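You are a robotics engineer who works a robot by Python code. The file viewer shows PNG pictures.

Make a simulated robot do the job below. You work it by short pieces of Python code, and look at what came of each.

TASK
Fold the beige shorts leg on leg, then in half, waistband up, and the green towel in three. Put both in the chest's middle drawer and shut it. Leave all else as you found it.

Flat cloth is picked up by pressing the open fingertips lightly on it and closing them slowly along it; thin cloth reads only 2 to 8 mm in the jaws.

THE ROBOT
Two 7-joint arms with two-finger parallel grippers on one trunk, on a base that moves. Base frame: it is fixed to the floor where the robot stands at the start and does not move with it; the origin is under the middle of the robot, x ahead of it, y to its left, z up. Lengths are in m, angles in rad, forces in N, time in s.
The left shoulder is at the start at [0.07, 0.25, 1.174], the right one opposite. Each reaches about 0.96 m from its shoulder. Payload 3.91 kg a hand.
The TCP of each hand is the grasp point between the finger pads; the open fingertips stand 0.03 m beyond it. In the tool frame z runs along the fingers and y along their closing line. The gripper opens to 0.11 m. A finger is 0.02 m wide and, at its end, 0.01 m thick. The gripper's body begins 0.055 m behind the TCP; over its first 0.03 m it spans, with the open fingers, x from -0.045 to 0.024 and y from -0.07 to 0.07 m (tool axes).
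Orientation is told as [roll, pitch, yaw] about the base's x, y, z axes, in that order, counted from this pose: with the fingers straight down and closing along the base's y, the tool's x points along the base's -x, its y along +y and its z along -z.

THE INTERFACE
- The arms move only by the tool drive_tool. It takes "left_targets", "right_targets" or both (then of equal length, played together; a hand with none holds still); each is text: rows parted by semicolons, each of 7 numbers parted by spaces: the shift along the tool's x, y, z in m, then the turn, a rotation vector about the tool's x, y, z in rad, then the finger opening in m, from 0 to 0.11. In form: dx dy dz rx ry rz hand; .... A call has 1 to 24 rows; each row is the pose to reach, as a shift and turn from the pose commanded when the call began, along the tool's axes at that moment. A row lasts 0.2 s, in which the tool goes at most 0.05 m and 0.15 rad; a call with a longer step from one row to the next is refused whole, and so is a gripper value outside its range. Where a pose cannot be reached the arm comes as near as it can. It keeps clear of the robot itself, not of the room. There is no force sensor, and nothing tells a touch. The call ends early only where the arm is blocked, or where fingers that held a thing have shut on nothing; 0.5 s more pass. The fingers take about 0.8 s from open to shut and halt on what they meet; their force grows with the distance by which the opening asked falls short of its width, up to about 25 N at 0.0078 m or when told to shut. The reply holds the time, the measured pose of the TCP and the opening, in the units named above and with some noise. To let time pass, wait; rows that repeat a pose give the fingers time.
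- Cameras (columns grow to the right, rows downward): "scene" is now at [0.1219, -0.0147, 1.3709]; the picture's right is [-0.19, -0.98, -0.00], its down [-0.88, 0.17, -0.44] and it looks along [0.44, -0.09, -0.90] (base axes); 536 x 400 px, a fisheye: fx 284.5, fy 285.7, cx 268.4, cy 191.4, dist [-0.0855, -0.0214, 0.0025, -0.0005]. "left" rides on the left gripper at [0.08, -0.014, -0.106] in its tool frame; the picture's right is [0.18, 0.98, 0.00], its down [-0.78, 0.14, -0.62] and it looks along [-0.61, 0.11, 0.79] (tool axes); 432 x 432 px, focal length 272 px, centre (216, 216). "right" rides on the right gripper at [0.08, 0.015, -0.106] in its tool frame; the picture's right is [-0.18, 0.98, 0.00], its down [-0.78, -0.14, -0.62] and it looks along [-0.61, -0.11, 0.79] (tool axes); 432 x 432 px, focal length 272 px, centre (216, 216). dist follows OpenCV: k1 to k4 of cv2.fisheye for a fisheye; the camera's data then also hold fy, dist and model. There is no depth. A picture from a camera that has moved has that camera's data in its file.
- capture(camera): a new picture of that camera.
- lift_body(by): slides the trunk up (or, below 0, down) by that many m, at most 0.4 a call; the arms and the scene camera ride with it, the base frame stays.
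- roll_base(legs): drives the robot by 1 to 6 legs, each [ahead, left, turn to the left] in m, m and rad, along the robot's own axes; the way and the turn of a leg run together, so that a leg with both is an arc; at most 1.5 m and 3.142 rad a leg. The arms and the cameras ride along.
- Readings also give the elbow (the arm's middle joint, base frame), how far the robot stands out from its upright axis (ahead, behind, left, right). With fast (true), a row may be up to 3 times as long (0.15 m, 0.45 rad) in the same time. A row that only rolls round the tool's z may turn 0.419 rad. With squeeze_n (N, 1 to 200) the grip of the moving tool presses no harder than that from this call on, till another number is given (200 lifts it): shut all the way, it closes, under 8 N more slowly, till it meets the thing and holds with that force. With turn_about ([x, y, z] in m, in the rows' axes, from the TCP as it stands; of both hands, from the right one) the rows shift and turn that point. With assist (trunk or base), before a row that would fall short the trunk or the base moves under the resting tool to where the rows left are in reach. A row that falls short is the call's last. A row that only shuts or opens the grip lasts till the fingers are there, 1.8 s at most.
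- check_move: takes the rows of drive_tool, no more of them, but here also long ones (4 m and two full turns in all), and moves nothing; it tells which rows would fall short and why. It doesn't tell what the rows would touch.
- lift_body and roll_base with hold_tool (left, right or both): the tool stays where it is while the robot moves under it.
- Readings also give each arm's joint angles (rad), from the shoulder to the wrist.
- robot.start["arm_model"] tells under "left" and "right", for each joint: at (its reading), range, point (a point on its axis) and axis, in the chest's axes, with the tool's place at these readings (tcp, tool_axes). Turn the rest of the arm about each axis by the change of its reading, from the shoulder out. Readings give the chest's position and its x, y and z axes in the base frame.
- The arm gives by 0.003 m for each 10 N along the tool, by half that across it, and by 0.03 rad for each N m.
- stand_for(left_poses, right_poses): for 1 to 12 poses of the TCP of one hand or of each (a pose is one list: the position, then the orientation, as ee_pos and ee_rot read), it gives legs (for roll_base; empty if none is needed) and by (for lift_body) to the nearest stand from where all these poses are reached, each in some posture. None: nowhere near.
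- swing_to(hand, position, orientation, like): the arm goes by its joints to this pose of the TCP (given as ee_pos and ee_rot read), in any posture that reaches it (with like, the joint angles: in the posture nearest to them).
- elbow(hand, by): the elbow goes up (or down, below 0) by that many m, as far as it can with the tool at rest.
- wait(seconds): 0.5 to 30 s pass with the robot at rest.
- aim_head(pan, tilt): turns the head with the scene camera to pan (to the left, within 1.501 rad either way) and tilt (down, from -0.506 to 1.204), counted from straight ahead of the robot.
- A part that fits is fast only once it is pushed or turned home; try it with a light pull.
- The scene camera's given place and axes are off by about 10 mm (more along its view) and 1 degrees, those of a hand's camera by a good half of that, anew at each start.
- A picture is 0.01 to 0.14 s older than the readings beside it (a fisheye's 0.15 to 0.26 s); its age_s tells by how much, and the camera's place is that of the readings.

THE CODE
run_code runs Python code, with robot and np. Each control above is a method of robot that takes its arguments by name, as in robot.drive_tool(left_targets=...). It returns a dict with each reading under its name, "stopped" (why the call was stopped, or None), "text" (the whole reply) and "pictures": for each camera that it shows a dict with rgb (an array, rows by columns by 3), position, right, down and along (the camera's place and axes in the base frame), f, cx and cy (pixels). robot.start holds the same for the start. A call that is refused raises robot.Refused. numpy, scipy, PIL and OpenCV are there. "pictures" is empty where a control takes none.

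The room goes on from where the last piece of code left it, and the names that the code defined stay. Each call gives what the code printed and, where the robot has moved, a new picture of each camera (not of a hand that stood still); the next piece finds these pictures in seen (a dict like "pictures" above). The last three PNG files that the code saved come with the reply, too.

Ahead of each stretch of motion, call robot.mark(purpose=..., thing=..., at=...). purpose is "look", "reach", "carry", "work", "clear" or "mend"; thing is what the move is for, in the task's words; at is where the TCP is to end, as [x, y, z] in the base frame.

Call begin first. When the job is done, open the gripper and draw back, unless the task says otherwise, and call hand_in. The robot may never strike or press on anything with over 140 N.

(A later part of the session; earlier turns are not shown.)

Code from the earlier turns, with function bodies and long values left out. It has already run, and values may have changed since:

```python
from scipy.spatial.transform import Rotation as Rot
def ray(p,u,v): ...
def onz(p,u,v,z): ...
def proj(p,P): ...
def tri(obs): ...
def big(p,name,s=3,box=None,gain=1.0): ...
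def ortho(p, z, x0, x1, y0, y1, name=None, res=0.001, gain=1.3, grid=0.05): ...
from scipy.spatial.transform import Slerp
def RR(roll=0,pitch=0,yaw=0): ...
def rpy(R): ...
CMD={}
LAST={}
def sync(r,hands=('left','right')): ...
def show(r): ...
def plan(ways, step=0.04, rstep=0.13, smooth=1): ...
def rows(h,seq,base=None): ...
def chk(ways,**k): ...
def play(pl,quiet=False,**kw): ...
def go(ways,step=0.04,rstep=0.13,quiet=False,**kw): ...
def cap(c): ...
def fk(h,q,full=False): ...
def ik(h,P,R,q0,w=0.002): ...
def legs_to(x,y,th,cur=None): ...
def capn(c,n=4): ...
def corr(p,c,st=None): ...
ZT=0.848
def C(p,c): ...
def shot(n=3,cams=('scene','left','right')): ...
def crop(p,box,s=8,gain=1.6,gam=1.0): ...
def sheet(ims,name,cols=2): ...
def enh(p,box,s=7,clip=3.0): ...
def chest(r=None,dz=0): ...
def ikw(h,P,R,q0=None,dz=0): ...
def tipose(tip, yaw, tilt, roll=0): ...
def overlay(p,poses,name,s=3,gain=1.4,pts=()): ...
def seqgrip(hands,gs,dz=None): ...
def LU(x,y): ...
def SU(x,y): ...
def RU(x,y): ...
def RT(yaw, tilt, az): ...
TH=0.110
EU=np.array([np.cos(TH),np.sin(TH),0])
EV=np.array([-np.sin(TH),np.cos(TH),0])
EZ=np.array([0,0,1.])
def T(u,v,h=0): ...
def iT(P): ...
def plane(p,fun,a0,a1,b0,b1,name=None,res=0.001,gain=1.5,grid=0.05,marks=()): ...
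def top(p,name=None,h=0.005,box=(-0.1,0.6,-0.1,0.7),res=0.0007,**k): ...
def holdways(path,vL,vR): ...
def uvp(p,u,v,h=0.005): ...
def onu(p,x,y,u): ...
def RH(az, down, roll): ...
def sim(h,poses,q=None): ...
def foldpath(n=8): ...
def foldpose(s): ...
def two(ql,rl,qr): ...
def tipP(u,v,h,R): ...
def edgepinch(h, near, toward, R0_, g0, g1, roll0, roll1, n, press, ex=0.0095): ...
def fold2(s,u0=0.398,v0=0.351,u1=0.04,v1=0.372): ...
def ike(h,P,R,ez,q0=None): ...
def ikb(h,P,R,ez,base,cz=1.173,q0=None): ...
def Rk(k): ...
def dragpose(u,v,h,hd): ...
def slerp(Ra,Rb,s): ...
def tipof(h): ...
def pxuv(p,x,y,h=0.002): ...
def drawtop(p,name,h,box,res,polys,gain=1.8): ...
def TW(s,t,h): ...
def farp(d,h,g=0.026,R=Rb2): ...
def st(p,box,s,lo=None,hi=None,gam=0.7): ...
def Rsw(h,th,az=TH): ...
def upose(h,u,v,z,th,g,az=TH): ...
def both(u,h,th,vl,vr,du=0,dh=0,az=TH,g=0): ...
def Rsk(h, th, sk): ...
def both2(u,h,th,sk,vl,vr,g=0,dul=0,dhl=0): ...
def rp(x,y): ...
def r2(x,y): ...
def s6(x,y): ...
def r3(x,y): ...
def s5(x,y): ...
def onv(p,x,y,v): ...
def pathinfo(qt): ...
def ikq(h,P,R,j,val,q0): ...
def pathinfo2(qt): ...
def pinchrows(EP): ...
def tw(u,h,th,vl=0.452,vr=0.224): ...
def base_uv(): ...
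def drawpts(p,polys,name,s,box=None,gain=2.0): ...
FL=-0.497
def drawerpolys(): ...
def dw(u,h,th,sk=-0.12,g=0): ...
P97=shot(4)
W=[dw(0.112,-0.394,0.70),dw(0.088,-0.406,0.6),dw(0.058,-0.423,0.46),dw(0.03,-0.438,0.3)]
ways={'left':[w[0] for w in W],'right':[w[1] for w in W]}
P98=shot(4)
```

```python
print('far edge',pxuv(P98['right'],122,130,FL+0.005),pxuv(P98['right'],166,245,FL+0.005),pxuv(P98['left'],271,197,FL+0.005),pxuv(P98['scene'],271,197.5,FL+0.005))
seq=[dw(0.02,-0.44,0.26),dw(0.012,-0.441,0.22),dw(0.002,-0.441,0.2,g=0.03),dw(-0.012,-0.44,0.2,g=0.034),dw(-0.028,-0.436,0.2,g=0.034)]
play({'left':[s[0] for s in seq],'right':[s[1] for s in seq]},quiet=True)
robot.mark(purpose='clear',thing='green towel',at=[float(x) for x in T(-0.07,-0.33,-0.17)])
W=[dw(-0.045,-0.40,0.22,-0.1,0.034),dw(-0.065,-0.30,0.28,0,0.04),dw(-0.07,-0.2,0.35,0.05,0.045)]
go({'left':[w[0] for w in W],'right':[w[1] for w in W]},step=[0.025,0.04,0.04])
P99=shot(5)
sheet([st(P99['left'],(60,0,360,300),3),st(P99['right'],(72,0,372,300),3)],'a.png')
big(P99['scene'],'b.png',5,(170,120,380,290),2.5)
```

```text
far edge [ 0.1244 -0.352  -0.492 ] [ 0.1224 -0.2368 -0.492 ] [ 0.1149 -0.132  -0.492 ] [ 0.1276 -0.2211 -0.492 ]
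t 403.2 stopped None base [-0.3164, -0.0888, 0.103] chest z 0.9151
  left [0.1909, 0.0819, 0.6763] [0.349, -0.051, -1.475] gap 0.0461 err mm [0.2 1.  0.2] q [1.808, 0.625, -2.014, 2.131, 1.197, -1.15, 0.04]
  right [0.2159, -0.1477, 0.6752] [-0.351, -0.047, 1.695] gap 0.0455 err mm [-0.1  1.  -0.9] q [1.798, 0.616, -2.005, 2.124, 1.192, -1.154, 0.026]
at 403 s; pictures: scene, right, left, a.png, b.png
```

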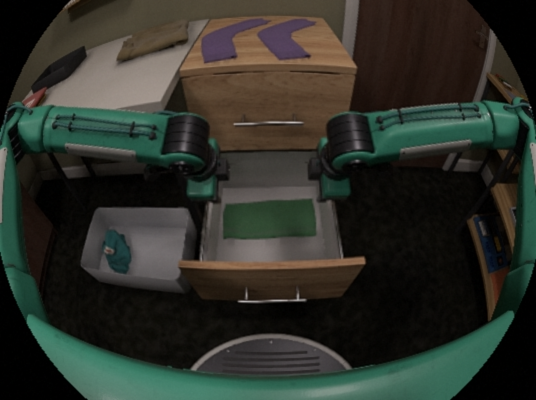

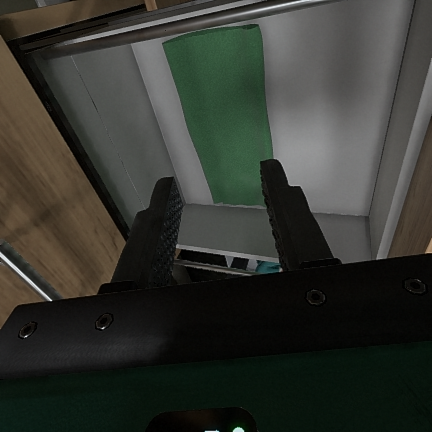

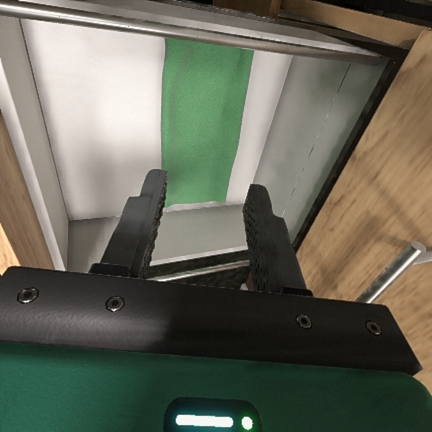

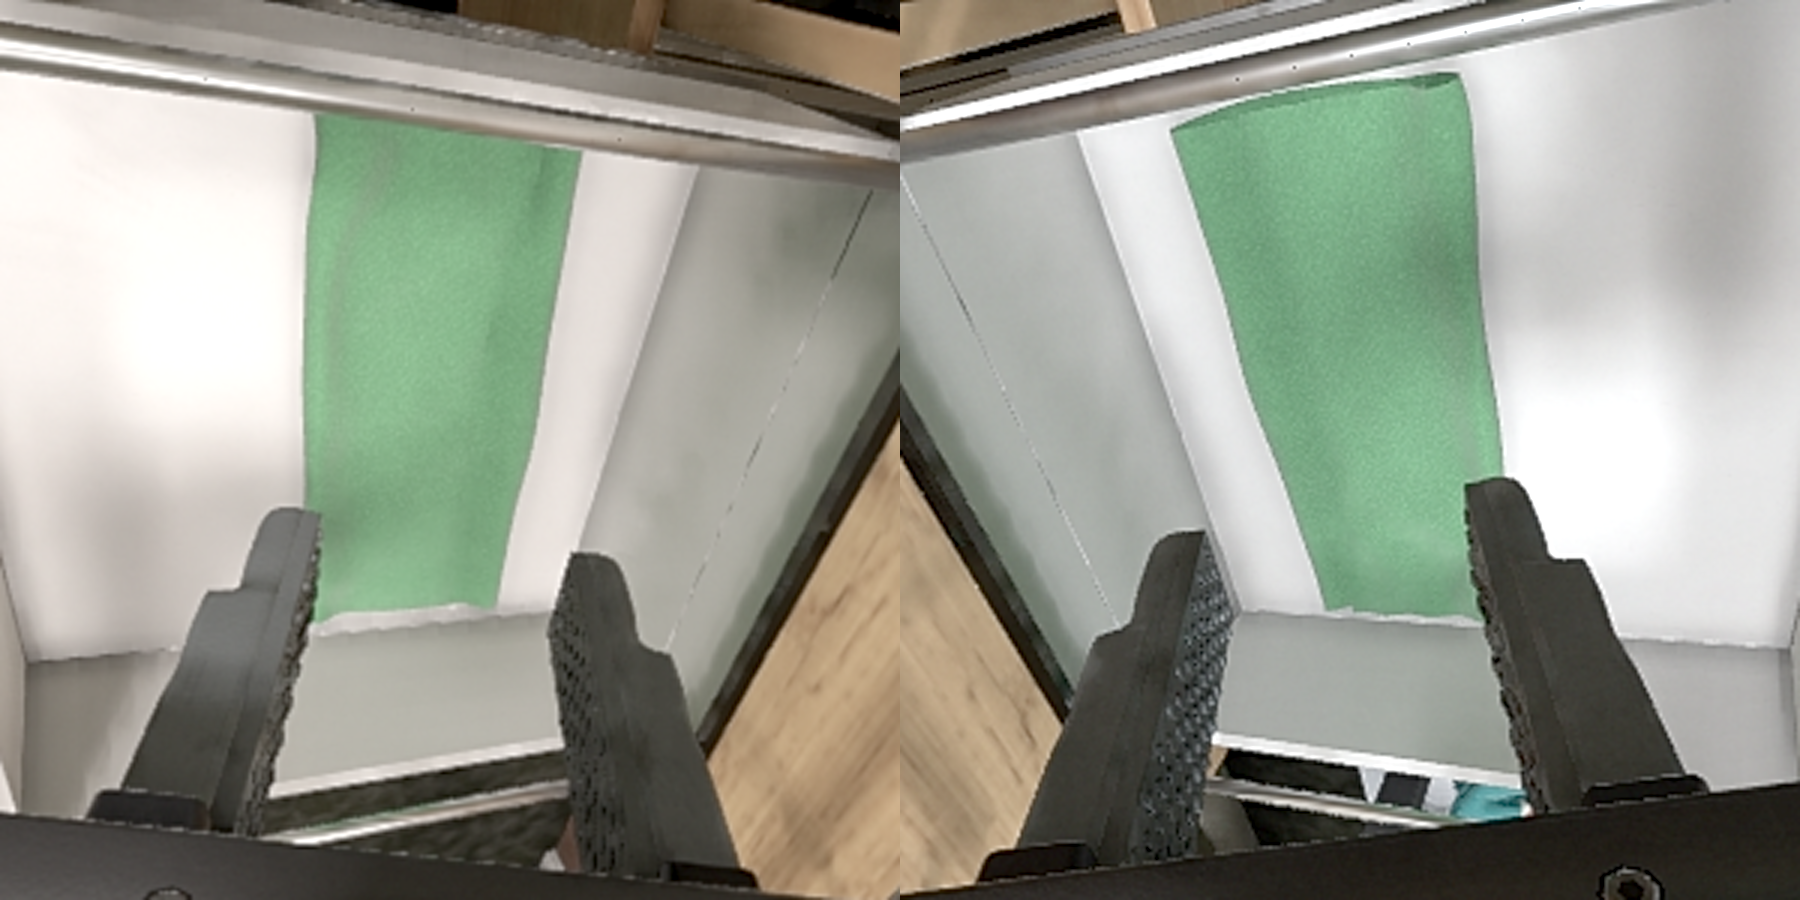

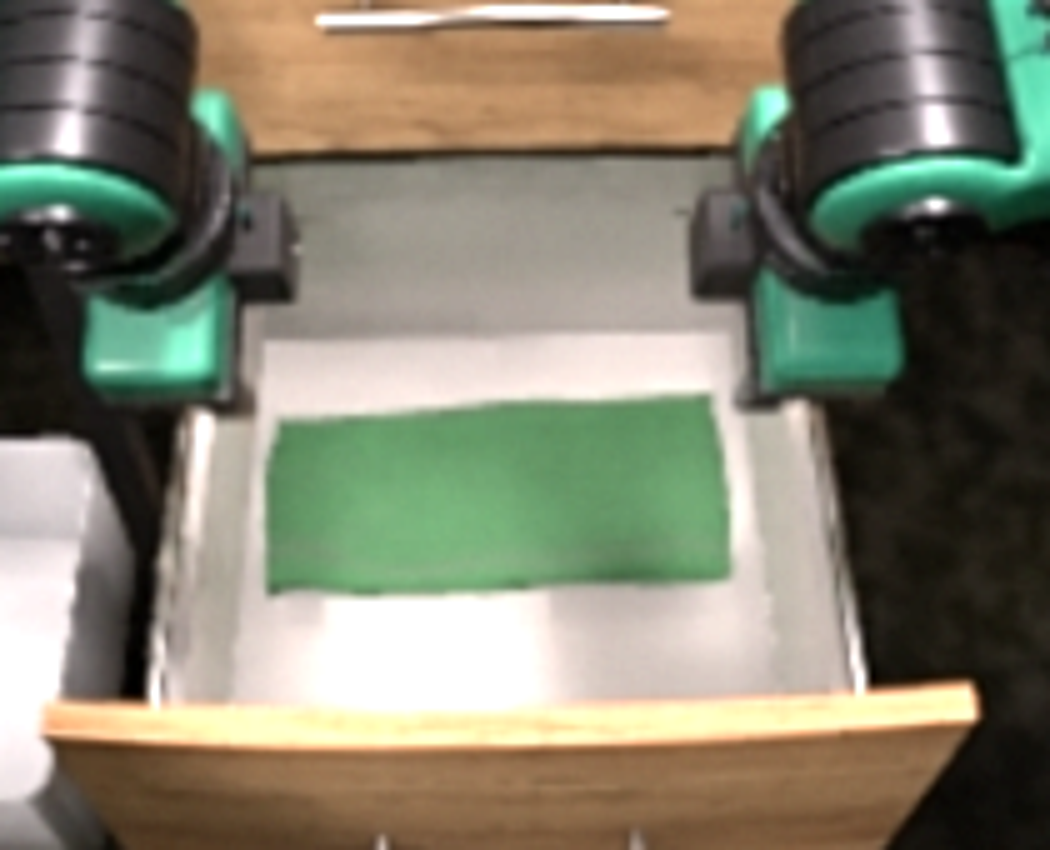

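```python
import inspect
S=shot(3)
big(S['scene'],'a.png',s=2,gain=1.4)
big(S['left'],'b.png',s=2,gain=1.4)
big(S['right'],'c.png',s=2,gain=1.4)
print(LAST.keys())
print({k:LAST[k] for k in LAST if k!='text'})
```

```text
dict_keys(['stopped', 'text', 'clock', 'left_ee_pos', 'left_ee_rot', 'left_finger_gap', 'left_joint angles', 'left_elbow', 'right_ee_pos', 'right_ee_rot', 'right_finger_gap', 'right_joint angles', 'right_elbow', 'trunk travel left (down, up)', 'robot x, y, heading', 'stands out', 'chest position', 'chest axes', 'head pan, tilt', "right joints allow a turn about the tool's z of", "left joints allow a turn about the tool's z of", 'cut short', 'stopped in row 15 (right hand)'])
{'stopped': None, 'clock': 403.2, 'left_ee_pos': [0.1909, 0.0819, 0.6763], 'left_ee_rot': [0.349, -0.051, -1.475], 'left_finger_gap': 0.0461, 'left_joint angles': [1.808, 0.625, -2.014, 2.131, 1.197, -1.15, 0.04], 'left_elbow': [0.031, 0.4188, 0.9859], 'right_ee_pos': [0.2159, -0.1477, 0.6752], 'right_ee_rot': [-0.351, -0.047, 1.695], 'right_finger_gap': 0.0455, 'right_joint angles': [1.798, 0.616, -2.005, 2.124, 1.192, -1.154, 0.026], 'right_elbow': [0.1279, -0.5119, 0.9832], 'trunk travel left (down, up)': [-0.352, 0.588], 'robot x, y, heading': [-0.3164, -0.0888, 0.103], 'stands out': [0.57, 0.29, 0.55, 0.55], 'chest position': [-0.3139, -0.0875, 0.9151], 'chest axes': [[0.9949, 0.1011, -0.0038], [-0.1011, 0.9949, -0.0001], [0.0038, 0.0005, 1.0]], 'head pan, tilt': [-0.002, 0.902], "right joints allow a turn about the tool's z of": [3.142, -3.142], "left joints allow a turn about the tool's z of": [3.142, -3.142], 'cut short': 'leg 1', 'stopped in row 15 (right hand)': 'the arm was blocked; the commanded pose is now the measured one'}
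at 403 s; pictures: a.png, b.png, c.png
```

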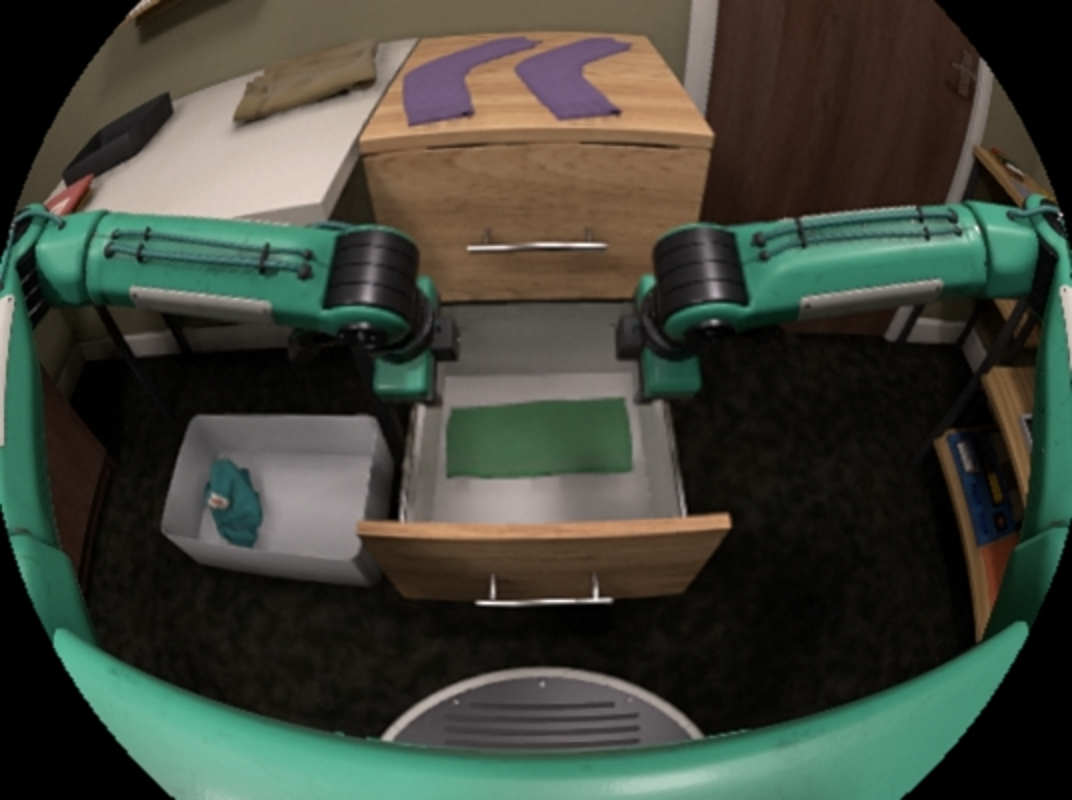

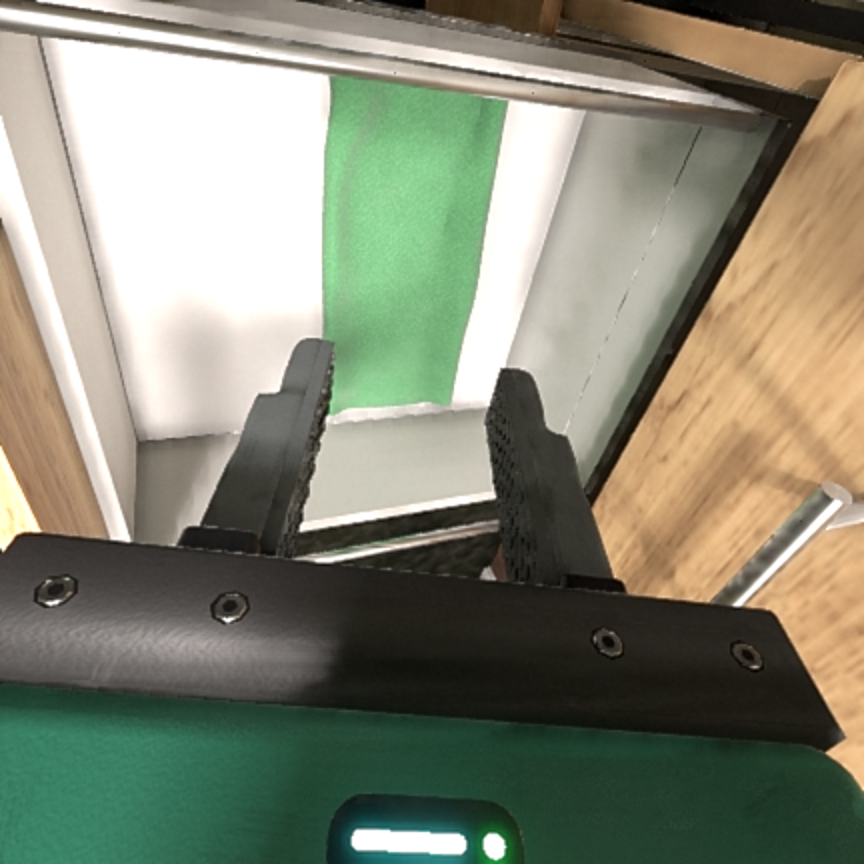

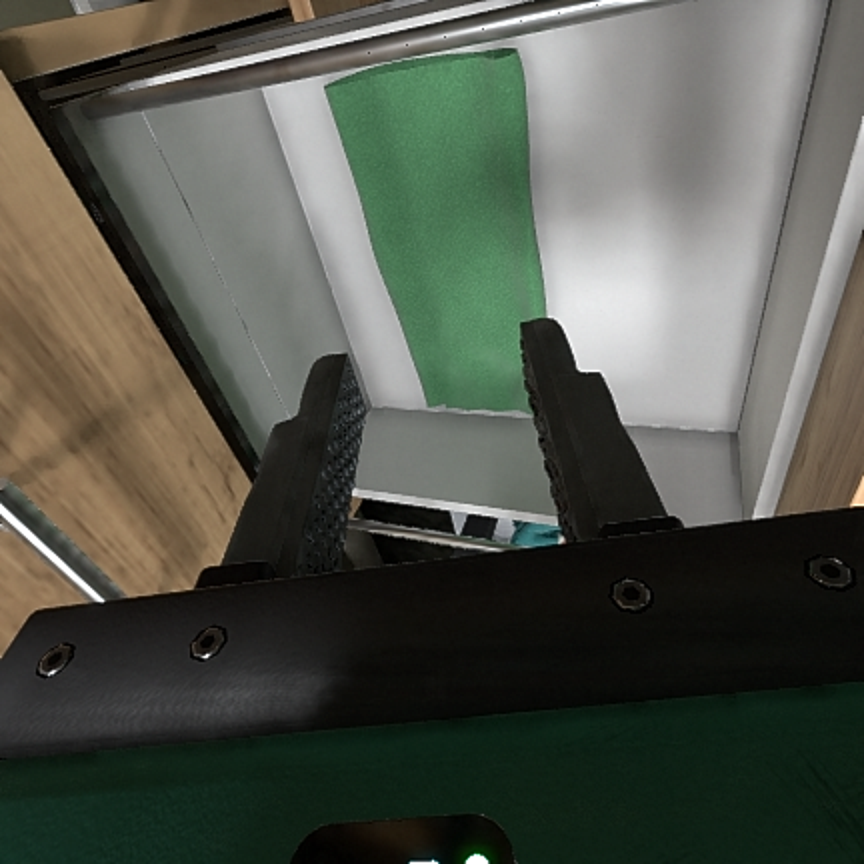

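```python
am=robot.start['arm_model']
print([ (j['range']) for j in am['left']['joints']] if 'joints' in am['left'] else am['left'])
def chestat(u,v,psi,z=1.166):
    P=T(u,v,0); P[2]=z
    return P,Rot.from_euler('z',TH+psi).as_matrix()
def simat(h,P,R,ch,q0):
    c,A=ch; q,e=ik(h,A.T@(np.array(P)-c),A.T@R,q0); pts=fk(h,q,True)[2]@A.T+c
    return q,e,pts
def azv(a): return EU*np.cos(a)+EV*np.sin(a)
def pinchR(h,a,lat):
    # a: direction fold->free ends in table axes; lat: fingers tilt toward azimuth a-90deg (away from the robot)
    R=Rsw(h,0,TH+a); d=azv(a-np.pi/2)
    return Rot.from_rotvec(np.cross(EZ,d)*(-lat)).as_matrix()@R
a0=np.radians(103)
RL=pinchR('left',a0,0.35); print(np.round(RL.T@np.c_[EU,EV,EZ],2))
```

```text
{'at': [-0.28187, -0.13526, -0.30997, 2.23961, -0.22951, -1.99701, 0.16598], 'range': [[-1.15192, 2.96706], [-0.40143, 2.56563], [-2.56563, 2.56563], [0.03491, 2.51327], [-2.86234, 2.86234], [-2.00713, 2.00713], [-3.00197, 3.00197]], 'point': [[0.0667, 0.1756, 0.0003], [0.0667, 0.2512, 0.0003], [0.0339, 0.2349, -0.114], [-0.024, 0.1908, -0.3851], [0.0894, 0.1668, -0.3536], [0.3149, 0.1283, -0.2489], [0.3151, 0.1282, -0.3039]], 'axis': [[0.0, -1.0, 0.001], [0.9613, -0.0003, -0.2754], [0.2729, 0.1357, 0.9524], [-0.2578, -0.9435, 0.2083], [-0.8964, 0.1531, -0.4161], [-0.169, -0.9856, 0.0015], [-0.0026, 0.002, 1.0]], 'slides': [False, False, False, False, False, False, False], 'tcp': [0.3154, 0.1279, -0.4389], 'tool_axes': [[-1.0, 0.0038, -0.0026], [0.0038, 1.0, -0.002], [0.0026, -0.002, -1.0]]}
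[[-0.92 -0.21 -0.34]
 [-0.22  0.97 -0.  ]
 [ 0.33  0.08 -0.94]]
at 403 s; pictures: none, as the robot has not moved
```

```python
def segd(a,b,c,d):
    s=np.linspace(0,1,21)[:,None]; A=a+(b-a)*s; B=c+(d-c)*s
    return np.linalg.norm(A[:,None]-B[None],axis=2).min()
def armsegs(pts,P,R):
    return [(pts[3],pts[5],0.055),(pts[5],P-R[:,2]*0.07,0.05),(P+R@[0.08,0,-0.106],P+R@[0.0,0,-0.106],0.03)]
def clear(sa,sb): return min(segd(a,b,c,d)-r1-r2 for a,b,r1 in sa for c,d,r2 in sb)
qL=np.array(LAST['left_joint angles']); qR=np.array(LAST['right_joint angles'])
def track(h,poses,ch,q,n=8):
    out=[]
    for (P0,R0_),(P1,R1_) in zip(poses[:-1],poses[1:]):
        sl=Slerp([0,1],Rot.from_matrix([R0_,R1_]))
        for s in np.linspace(0,1,n+1)[1:]:
            q,e,pts=simat(h,P0+(P1-P0)*s,sl(s).as_matrix(),ch,q)
        out.append((q,e,pts,P1,R1_))
    return out
for (bu,bv,psi) in [(-0.46,0.24,-0.3),(-0.46,0.22,-0.15),(-0.46,0.21,0.0)]:
    ch=chestat(bu,bv,psi); print('--- base',bu,bv,psi)
    def now(h,q):
        p,r=fk(h,q); return ch[0]+ch[1]@p,ch[1]@r
    R1=pinchR('left',a0,0.4); R2=pinchR('left',np.radians(73),0.15)
    L=track('left',[now('left',qL),(tipP(0.35,0.05,0.005,R1),R1),(tipP(0.15,0.11,0.02,R2),R2)],ch,qL)
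    R3=pinchR('right',np.radians(73),0.3)
    Rr=track('right',[now('right',qR),(tipP(0.32,0.058,0.005,R3),R3)],ch,qR,n=16)
    for nm,o in(('L',L),('R',Rr)):
        for q,e,pts,P,R in o: print(nm,np.round(q,2),round(e,4),'elb',np.round(iT(pts[3]),2),'wr',np.round(iT(pts[5]),2),'reach',round(np.linalg.norm(pts[5]-pts[1]),3))
    print('clear',round(clear(armsegs(*L[-1][2:]),armsegs(*Rr[-1][2:])),3))
```

```text
--- base -0.46 0.24 -0.3
L [ 1.48  0.   -1.76  0.7   1.26 -1.26  1.33] 0.0 elb [0.05 0.33 0.28] wr [0.27 0.03 0.21] reach 0.737
L [ 1.54  0.4  -1.74  1.61  1.39 -1.34  1.25] 0.0 elb [0.08 0.48 0.3 ] wr [0.12 0.12 0.24] reach 0.563
R [ 1.54 -0.13 -1.93  0.66  1.6  -1.12 -2.3 ] 0.0 elb [-0.07 -0.07  0.3 ] wr [0.26 0.08 0.22] reach 0.741
clear -0.015
--- base -0.46 0.22 -0.15
L [ 1.44 -0.27 -1.75  0.38  1.29 -1.21  1.12] 0.0001 elb [-0.    0.28  0.27] wr [0.27 0.03 0.21] reach 0.764
L [ 1.53  0.25 -1.73  1.51  1.4  -1.34  1.15] 0.0 elb [0.04 0.48 0.3 ] wr [0.12 0.12 0.24] reach 0.589
R [ 1.6   0.1  -1.98  0.93  1.58 -1.1  -2.11] 0.0 elb [-0.04 -0.12  0.32] wr [0.26 0.08 0.22] reach 0.706
clear 0.002
--- base -0.46 0.21 0.0
L [ 1.4  -0.39 -1.57  0.36  1.1  -1.19  1.07] 0.0269 elb [-0.04  0.29  0.26] wr [0.24 0.05 0.21] reach 0.765
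L [ 1.4   0.07 -1.56  1.38  1.28 -1.46  1.01] 0.0 elb [0.   0.47 0.25] wr [0.12 0.12 0.24] reach 0.621
R [ 1.65  0.32 -2.04  1.14  1.55 -1.07 -1.96] 0.0 elb [-0.01 -0.15  0.34] wr [0.26 0.08 0.22] reach 0.669
clear 0.013
at 403 s; pictures: none, as the robot has not moved
```

```python
def pinchR2(h,a,lat,roll):
    tw=-azv(a); return Rot.from_rotvec(np.cross(EZ,tw)*roll).as_matrix()@pinchR(h,a,lat)
for (bu,bv,psi) in [(-0.45,0.24,-0.3),(-0.45,0.24,-0.2),(-0.45,0.26,-0.3)]:
  ch=chestat(bu,bv,psi); print('--- base',bu,bv,psi)
  def now(h,q):
        p,r=fk(h,q); return ch[0]+ch[1]@p,ch[1]@r
  R1=pinchR2('left',a0,0.45,0.2)
  L1=track('left',[now('left',qL),(tipP(0.35,0.05,0.005,R1),R1)],ch,qL)
  q,e,pts,_,_=L1[0]; print('L1',np.round(q,2),round(e,4),'reach',round(np.linalg.norm(pts[5]-pts[1]),3))
  for (lu,lv,ad) in [(0.19,0.08,78),(0.16,0.10,70),(0.14,0.13,60)]:
    a=np.radians(ad); ru,rv=np.array([lu,lv])+0.172*np.array([np.cos(a-np.pi/2),np.sin(a-np.pi/2)])
    R3=pinchR2('right',a,0.3,0.125)
    Rr=track('right',[now('right',qR),(tipP(ru,rv,0.005,R3),R3)],ch,qR,n=12)
    s=''
    for lat,ro in[(0.3,0.0),(0.3,-0.2),(0.45,-0.2),(0.3,-0.35)]:
        R2=pinchR2('left',a,lat,ro)
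        L=track('left',[L1[0][3:],(tipP(lu,lv,0.02,R2),R2)],ch,L1[0][0],n=4)
        s+=' %.3f'%clear(armsegs(*L[-1][2:]),armsegs(*Rr[-1][2:]))
    q,e,pts,_,_=Rr[0]
    print((lu,lv,ad),np.round([ru,rv],3),'R',np.round(q,2),round(e,4),'reach',round(np.linalg.norm(pts[5]-pts[1]),3),'clear',s)
```

```text
--- base -0.45 0.24 -0.3
L1 [ 1.46 -0.13 -1.82  0.52  1.22 -1.39  1.23] 0.0 reach 0.754
(0.19, 0.08, 78) [0.358 0.044] R [ 1.48 -0.14 -1.82  0.47  1.69 -1.06 -2.58] 0.0 reach 0.758 clear  -0.009 0.029 0.042 0.050
(0.16, 0.1, 70) [0.322 0.041] R [ 1.55 -0.   -1.9   0.83  1.62 -1.03 -2.2 ] 0.0 reach 0.721 clear  0.032 0.056 0.074 0.069
(0.14, 0.13, 60) [0.289 0.044] R [ 1.6   0.05 -1.96  1.02  1.55 -1.04 -1.86] 0.0 reach 0.691 clear  0.053 0.064 0.079 0.069
--- base -0.45 0.24 -0.2
L1 [ 1.4  -0.39 -1.67  0.17  1.08 -1.33  1.04] 0.0076 reach 0.771
(0.19, 0.08, 78) [0.358 0.044] R [ 1.53  0.07 -1.87  0.74  1.67 -1.02 -2.43] 0.0 reach 0.732 clear  0.010 0.043 0.059 0.061
(0.16, 0.1, 70) [0.322 0.041] R [ 1.59  0.17 -1.95  1.    1.6  -1.   -2.1 ] 0.0 reach 0.696 clear  0.040 0.060 0.079 0.069
(0.14, 0.13, 60) [0.289 0.044] R [ 1.63  0.2  -2.    1.16  1.52 -1.02 -1.77] 0.0 reach 0.666 clear  0.055 0.064 0.079 0.069
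--- base -0.45 0.26 -0.3
L1 [ 1.44 -0.25 -1.81  0.31  1.23 -1.37  1.15] 0.0001 reach 0.767
(0.19, 0.08, 78) [0.358 0.044] R [ 1.48 -0.11 -1.82  0.49  1.7  -1.06 -2.61] 0.0 reach 0.757 clear  -0.011 0.026 0.039 0.048
(0.16, 0.1, 70) [0.322 0.041] R [ 1.55  0.03 -1.9   0.84  1.62 -1.02 -2.23] 0.0 reach 0.72 clear  0.029 0.055 0.073 0.069
(0.14, 0.13, 60) [0.289 0.044] R [ 1.6   0.09 -1.96  1.03  1.55 -1.03 -1.89] 0.0 reach 0.689 clear  0.052 0.064 0.079 0.069
at 403 s; pictures: none, as the robot has not moved
```

```python
robot.mark(purpose='reach',thing='beige shorts',at=[float(x) for x in T(0.35,0.05,0.035)])
r=robot.lift_body(by=0.25); sync(r); show(r)
def arcleg(u,v,psi):
    P=T(u,v,0); l=legs_to(P[0],P[1],TH+psi); t=l[2]; k=np.sinc(t/2/np.pi); c,s=np.cos(-t/2),np.sin(-t/2)
    return [float((c*l[0]-s*l[1])/k),float((s*l[0]+c*l[1])/k),float(t)]
print(np.round(iT(tipof('left')),3),np.round(iT(tipof('right')),3))
lg=arcleg(-0.59,0.07,-0.32); print(lg)
r=robot.roll_base(legs=[lg]); sync(r); show(r)
b=LAST['robot x, y, heading']; print(np.round(iT([b[0],b[1],0]),3),b[2]-TH)
lg=arcleg(-0.45,0.225,-0.32); print(lg)
r=robot.roll_base(legs=[lg]); sync(r); show(r); print(r['text'][:200])
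b=LAST['robot x, y, heading']; print(np.round(iT([b[0],b[1],0]),3),b[2]-TH)
print(np.round(iT(tipof('left')),3),np.round(iT(tipof('right')),3))
S=shot(3,('scene',)); 
drawtop(S['scene'],'a.png',0.008,(0.0,0.62,-0.2,0.45),0.0008,[([(0.315,0.015),(0.55,0.065),(0.553,0.30),(0.262,0.235),(0.315,0.015)],(255,0,0))],gain=1.4)
```

```text
t 406.8 stopped None base [-0.3164, -0.0888, 0.103] chest z 1.1656
  left [0.1917, 0.0816, 0.9255] [0.349, -0.051, -1.475] gap 0.0461 err mm [0. 0. 0.] q [1.813, 0.621, -2.023, 2.133, 1.197, -1.143, 0.045]
  right [0.2162, -0.1476, 0.9249] [-0.351, -0.047, 1.695] gap 0.0455 err mm [0. 0. 0.] q [1.798, 0.616, -2.007, 2.126, 1.19, -1.154, 0.028]
[-0.069 -0.098  0.049] [-0.07  -0.325  0.049]
[-0.03298464707268136, 0.27948883011013453, -0.313]
t 408.8 stopped None base [-0.335, 0.1854, -0.213] chest z 1.1657
  left [0.2008, 0.1894, 0.926] [0.349, -0.049, -1.787] gap 0.0461 err mm [0. 0. 0.] q [1.813, 0.621, -2.023, 2.133, 1.197, -1.143, 0.045]
  right [0.1536, -0.0366, 0.9248] [-0.351, -0.049, 1.382] gap 0.0455 err mm [0. 0. 0.] q [1.798, 0.618, -2.007, 2.126, 1.192, -1.154, 0.028]
[-0.591  0.065 -0.848] -0.323
[0.0833583397519178, 0.19682491951315928, 0.002999999999999975]
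t 410.6 stopped None base [-0.2168, 0.3625, -0.209] chest z 1.1657
  left [0.3215, 0.3674, 0.9271] [0.349, -0.049, -1.785] gap 0.0461 err mm [0. 0. 0.] q [1.813, 0.621, -2.023, 2.135, 1.197, -1.145, 0.047]
  right [0.2749, 0.1412, 0.9256] [-0.353, -0.049, 1.386] gap 0.0455 err mm [0. 0. 0.] q [1.798, 0.618, -2.007, 2.128, 1.19, -1.154, 0.028]
clock: 410.6
left_ee_pos: [0.3215, 0.3674, 0.9271]
left_ee_rot: [0.349, -0.049, -1.785]
left_finger_gap: 0.0461
left_joint angles: [1.813, 0.621, -2.023, 2.135, 1.197, -1.145, 0.047]
left_elbow: [0.27
[-0.454  0.228 -0.848] -0.319
[0.091 0.169 0.051] [ 0.02  -0.048  0.049]
at 411 s; pictures: scene, right, left, a.png
```

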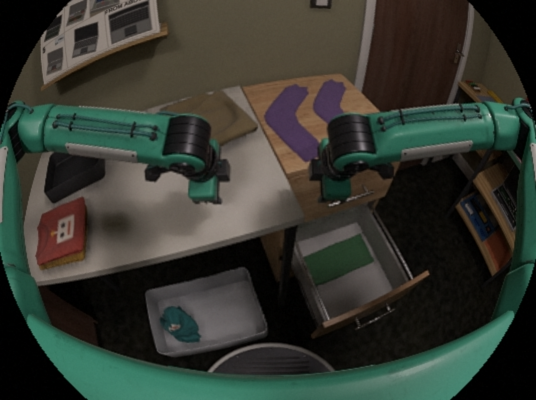

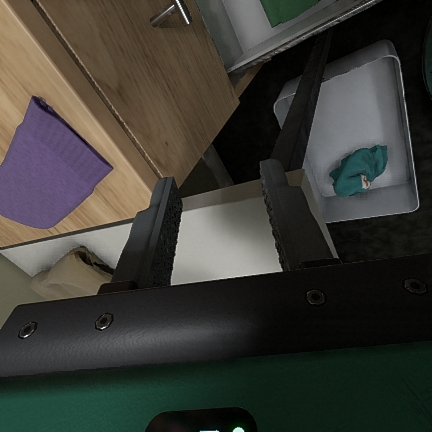

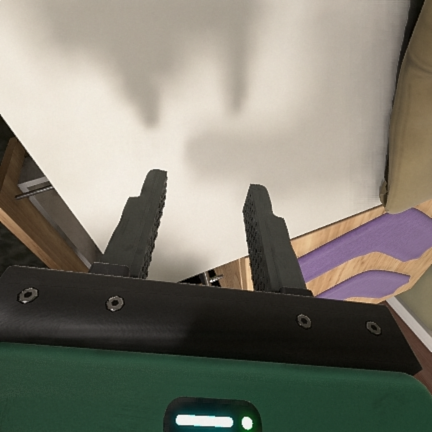

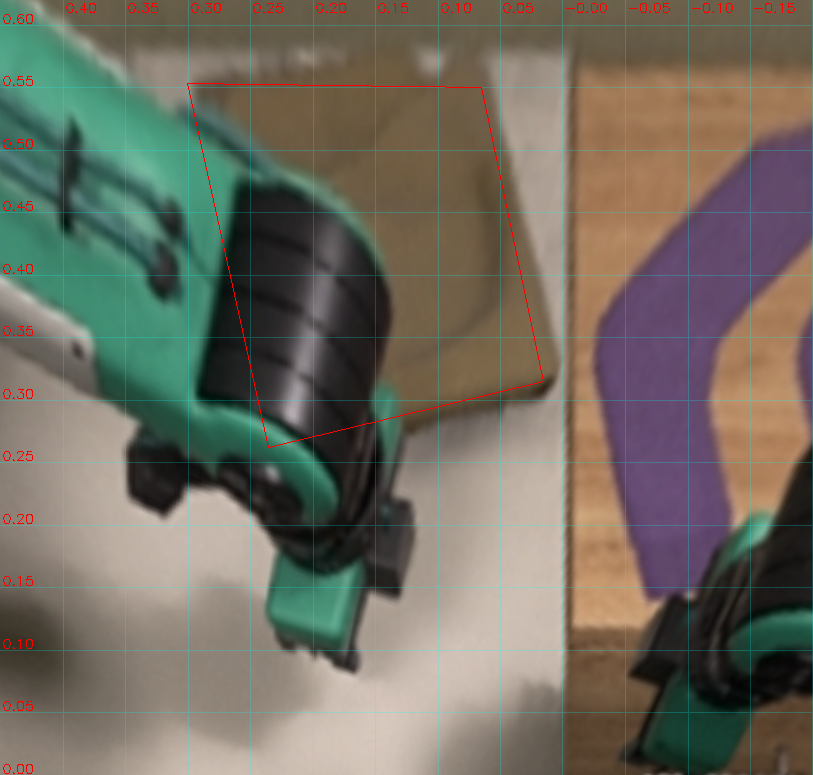

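```python
a0=np.radians(103); tw=-azv(a0)
R0L=pinchR('left',a0,0.42)
e0=T(0.362,0.022,0)          # point on the fold edge
near=e0-tw*0.042+EZ*0.009
EPL=edgepinch('left',near,tw,R0L,0.054,0.018,0.125,0.2,7,0.003,ex=0.0095)
print(np.round(R0L.T@EZ,2))
P0,Rp,g0=EPL[0]
Pc,Rc,_=CMD['left']
mid=(Pc+P0)/2; mid[2]=ZT+0.10
ways={'left':[(mid,slerp(Rc,Rp,0.55),0.05),(P0+EZ*0.045,Rp,g0)]}
c=chk(ways)
c2=chk({'left':ways['left']+[(P0,Rp,g0),EPL[-1]]})
```

```text
[-0.41 -0.   -0.91]
16 rows: every row is in reach
18 rows: every row is in reach
at 411 s; pictures: scene
```

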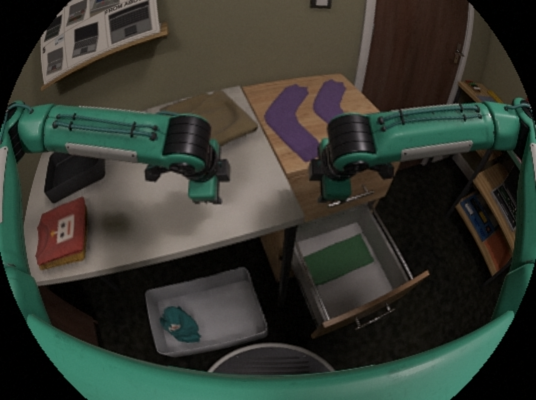

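```python
r=go(ways,step=0.04,rstep=0.14)
S=shot(3,('scene','left'))
overlay(S['left'],[EPL[0]],'a.png',s=2,gain=1.3,pts=[e0])
drawtop(S['left'],'b.png',0.006,(0.2,0.6,-0.12,0.3),0.0005,[([(0.315,0.015),(0.55,0.065),(0.553,0.30),(0.262,0.235),(0.315,0.015)],(255,0,0))],gain=1.3)
big(S['scene'],'c.png',s=5,box=(130,60,330,210),gain=1.6)
```

```text
t 415.0 stopped None base [-0.2167, 0.3628, -0.209] chest z 1.1658
  left [0.6103, 0.2595, 0.9261] [0.138, -0.413, 0.283] gap 0.0551 err mm [ 0.2  2.3 -0.6] q [1.559, -0.017, -1.81, 0.67, 1.309, -1.393, 1.269]
  right [0.2763, 0.1425, 0.9254] [-0.351, -0.047, 1.386] gap 0.0455 err mm [ 1.4  1.3 -0.2] q [1.799, 0.618, -2.005, 2.129, 1.19, -1.154, 0.03]
at 415 s; pictures: scene, left, a.png, b.png, c.png
```

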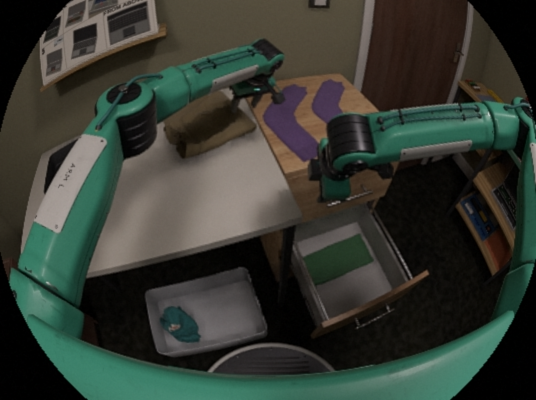

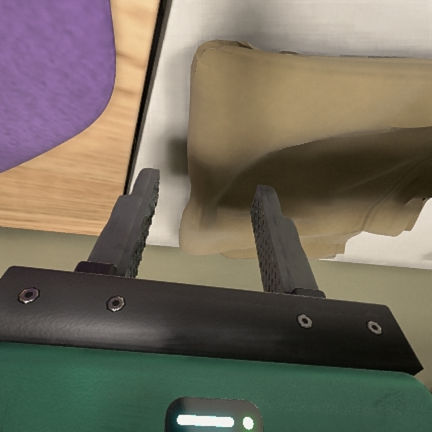

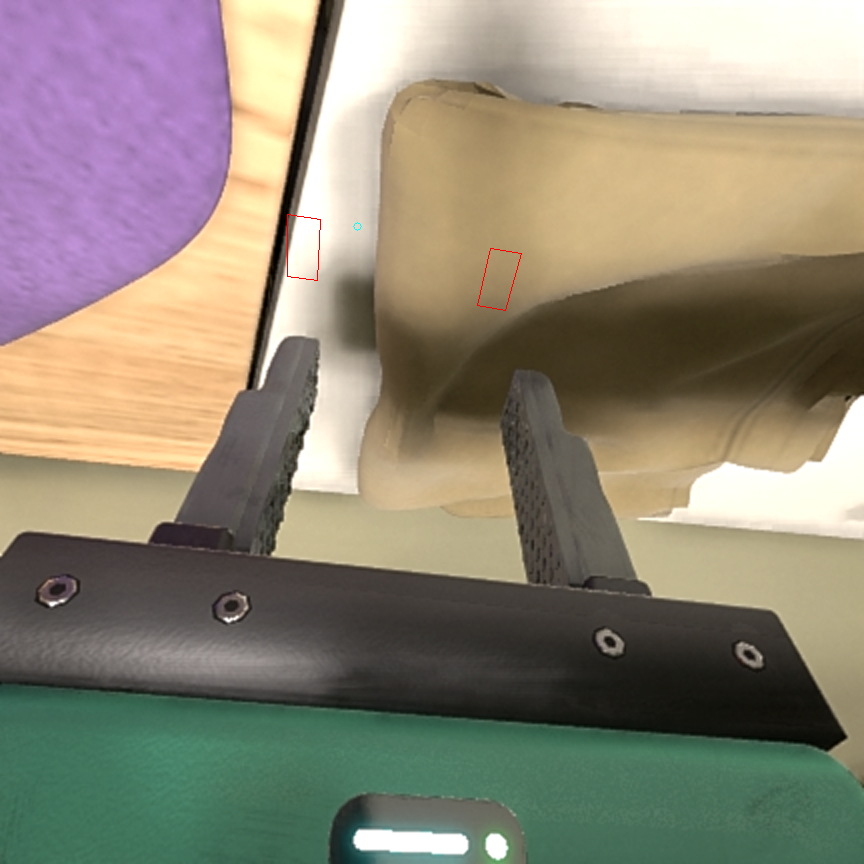

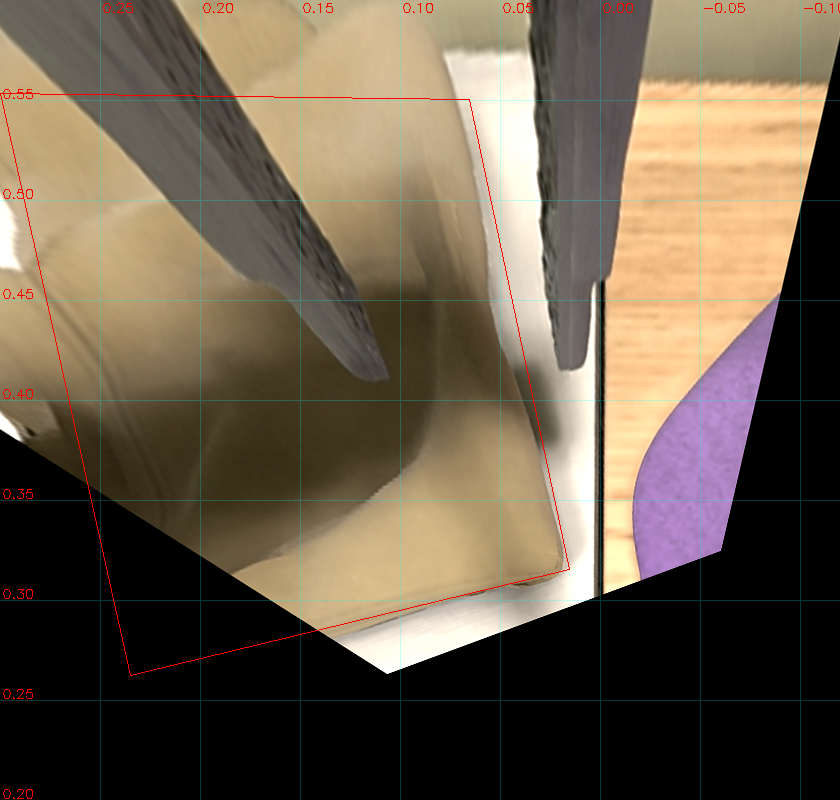

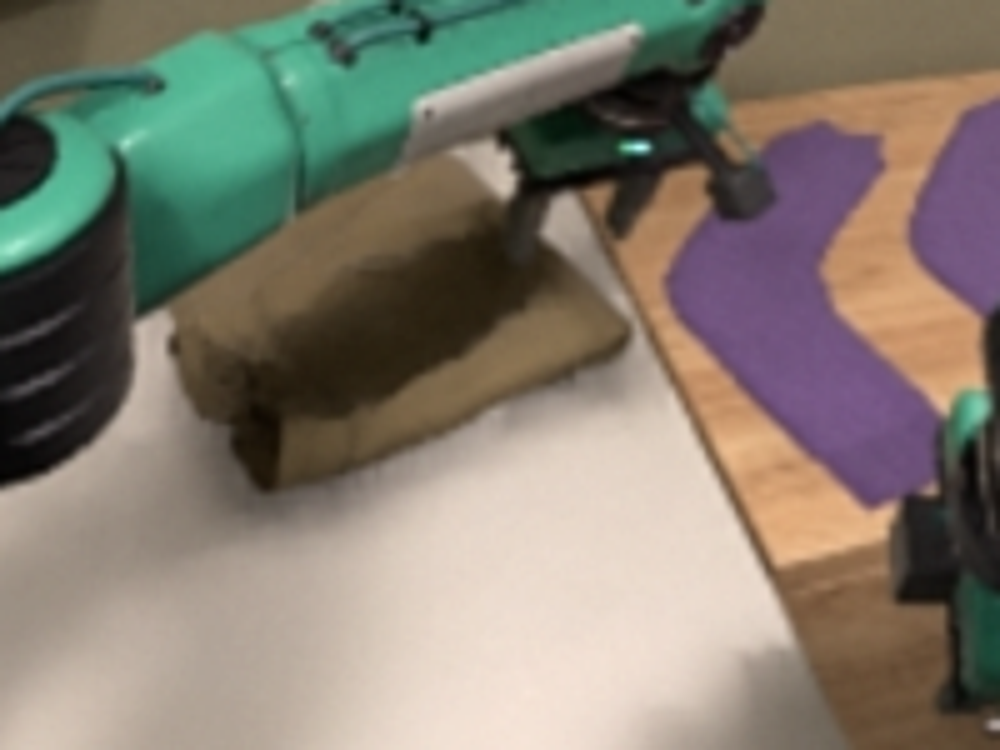

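```python
e0=T(0.356,0.0265,0)
near=e0-tw*0.042+EZ*0.009
EPL=edgepinch('left',near,tw,R0L,0.054,0.018,0.125,0.2,7,0.003,ex=0.0095)
rowsL=pinchrows(EPL)
robot.mark(purpose='reach',thing='beige shorts',at=[float(x) for x in rowsL[-1][0]])
r=play({'left':rowsL})
S=shot(3,('scene','left'))
big(S['left'],'a.png',s=2,gain=1.3)
big(S['scene'],'c.png',s=5,box=(130,60,330,210),gain=1.6)
```

```text
t 417.7 stopped None base [-0.2167, 0.3628, -0.209] chest z 1.1658
  left [0.5964, 0.282, 0.8868] [0.213, -0.417, 0.25] gap 0.0084 err mm [-0.4  1.6  2. ] q [1.513, 0.03, -1.831, 0.756, 1.251, -1.414, 1.311]
  right [0.2762, 0.1427, 0.9255] [-0.351, -0.047, 1.386] gap 0.0455 err mm [ 1.3  1.5 -0.1] q [1.798, 0.618, -2.007, 2.129, 1.19, -1.154, 0.028]
at 418 s; pictures: scene, left, a.png, c.png
```

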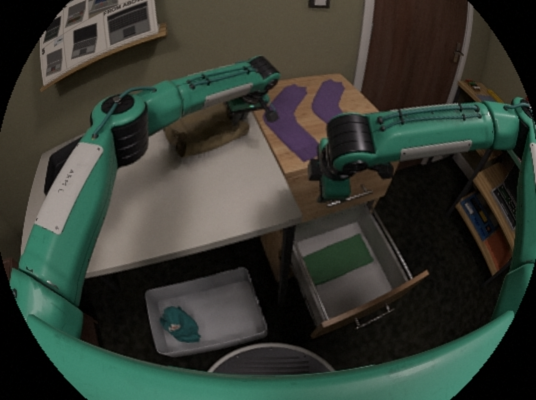

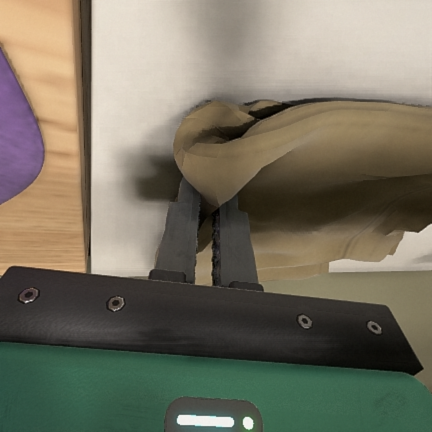

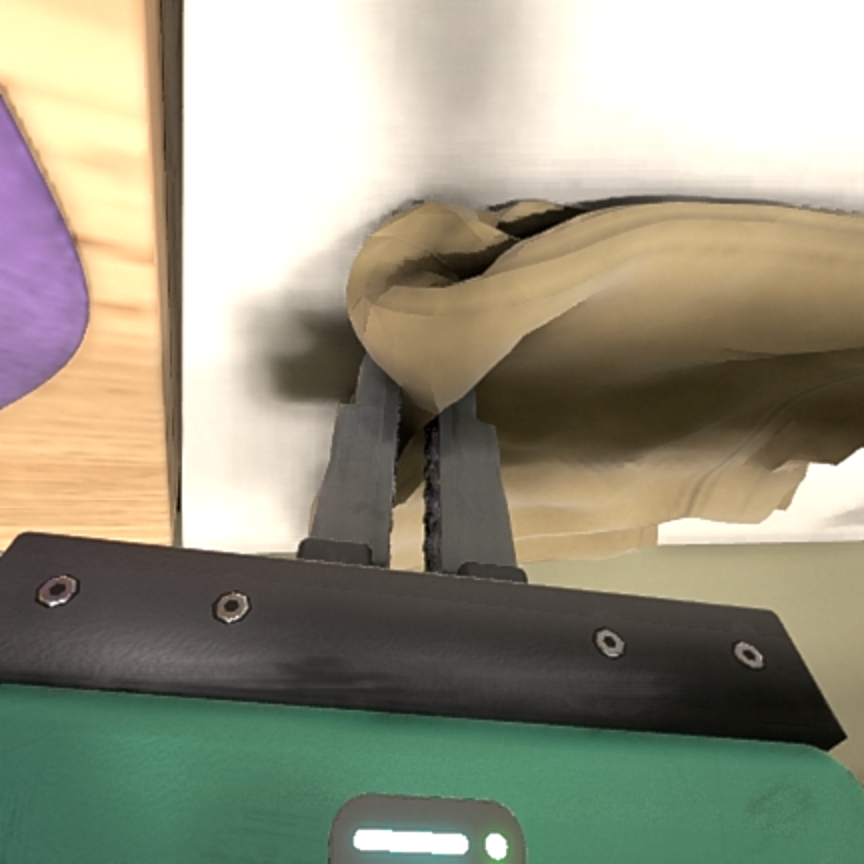

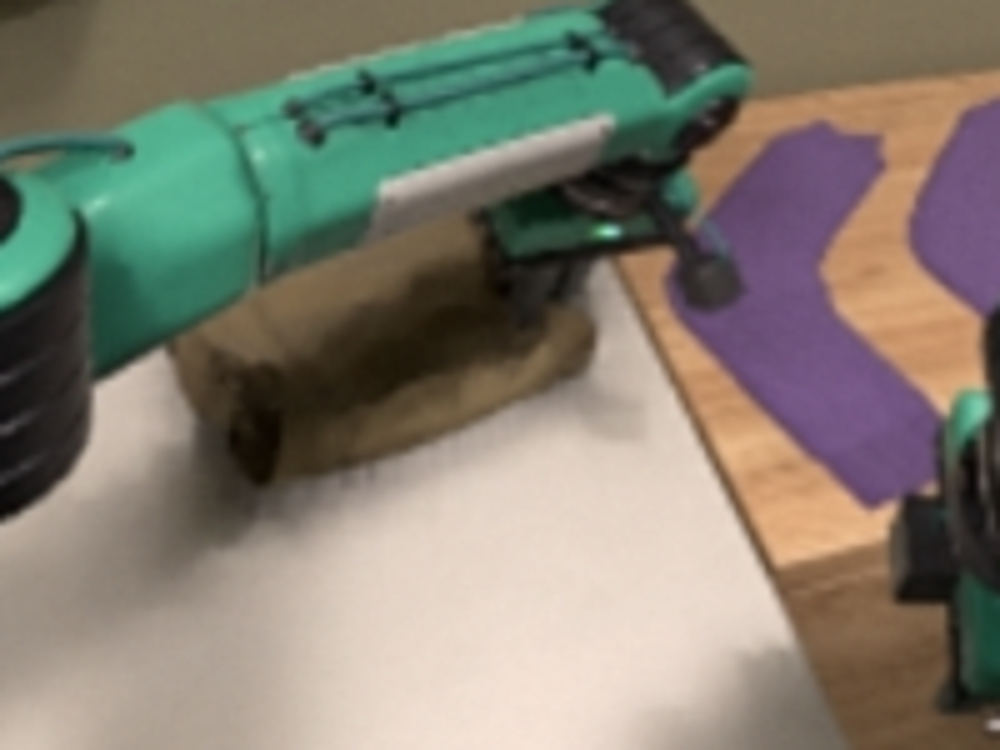

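```python
print(np.round(iT(tipof('left')),4))
t0=iT(tipof('left'))
RA=pinchR2('left',np.radians(89),0.42,0.05)
RRfin=pinchR2('right',np.radians(70),0.3,0.125)
RB=slerp(CMD['right'][1],RRfin,0.4)
ways={'left':[(CMD['left'][0]+EZ*0.007-EU*0.008,None,0.0),(tipP(0.255,0.068,0.016,RA),RA,0.0)],
      'right':[(CMD['right'][0]+EZ*0.004,slerp(CMD['right'][1],RRfin,0.04),0.046),(tipP(0.11,-0.09,0.08,RB),RB,0.05)]}
c=chk(ways,step=0.02,rstep=0.10)
if 'short' not in c['text']:
    robot.mark(purpose='carry',thing='beige shorts',at=[float(x) for x in ways['left'][-1][0]])
    r=go(ways,step=0.02,rstep=0.10)
    S=shot(3)
    big(S['left'],'a.png',s=2,gain=1.3)
    drawtop(S['scene'],'b.png',0.008,(0.0,0.62,-0.2,0.45),0.0008,[([(0.315,0.015),(0.55,0.065),(0.553,0.30),(0.262,0.235),(0.315,0.015)],(255,0,0))],gain=1.4)
    big(S['scene'],'c.png',s=5,box=(130,60,330,210),gain=1.6)
```

```text
[0.3561 0.0648 0.01  ]
6 rows: every row is in reach
t 420.3 stopped None base [-0.2167, 0.3628, -0.209] chest z 1.1663
  left [0.4936, 0.2818, 0.8915] [0.053, -0.422, 0.075] gap 0.0081 err mm [-0.1  2.6  0.1] q [1.581, 0.295, -1.848, 1.422, 1.178, -1.307, 1.534]
  right [0.37, 0.1101, 0.9559] [-0.328, 0.129, 1.962] gap 0.0484 err mm [ 1.4  1.8 -0.2] q [1.857, 0.59, -2.019, 1.847, 1.4, -1.047, -0.876]
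at 421 s; pictures: scene, right, left, a.png, b.png, c.png
```

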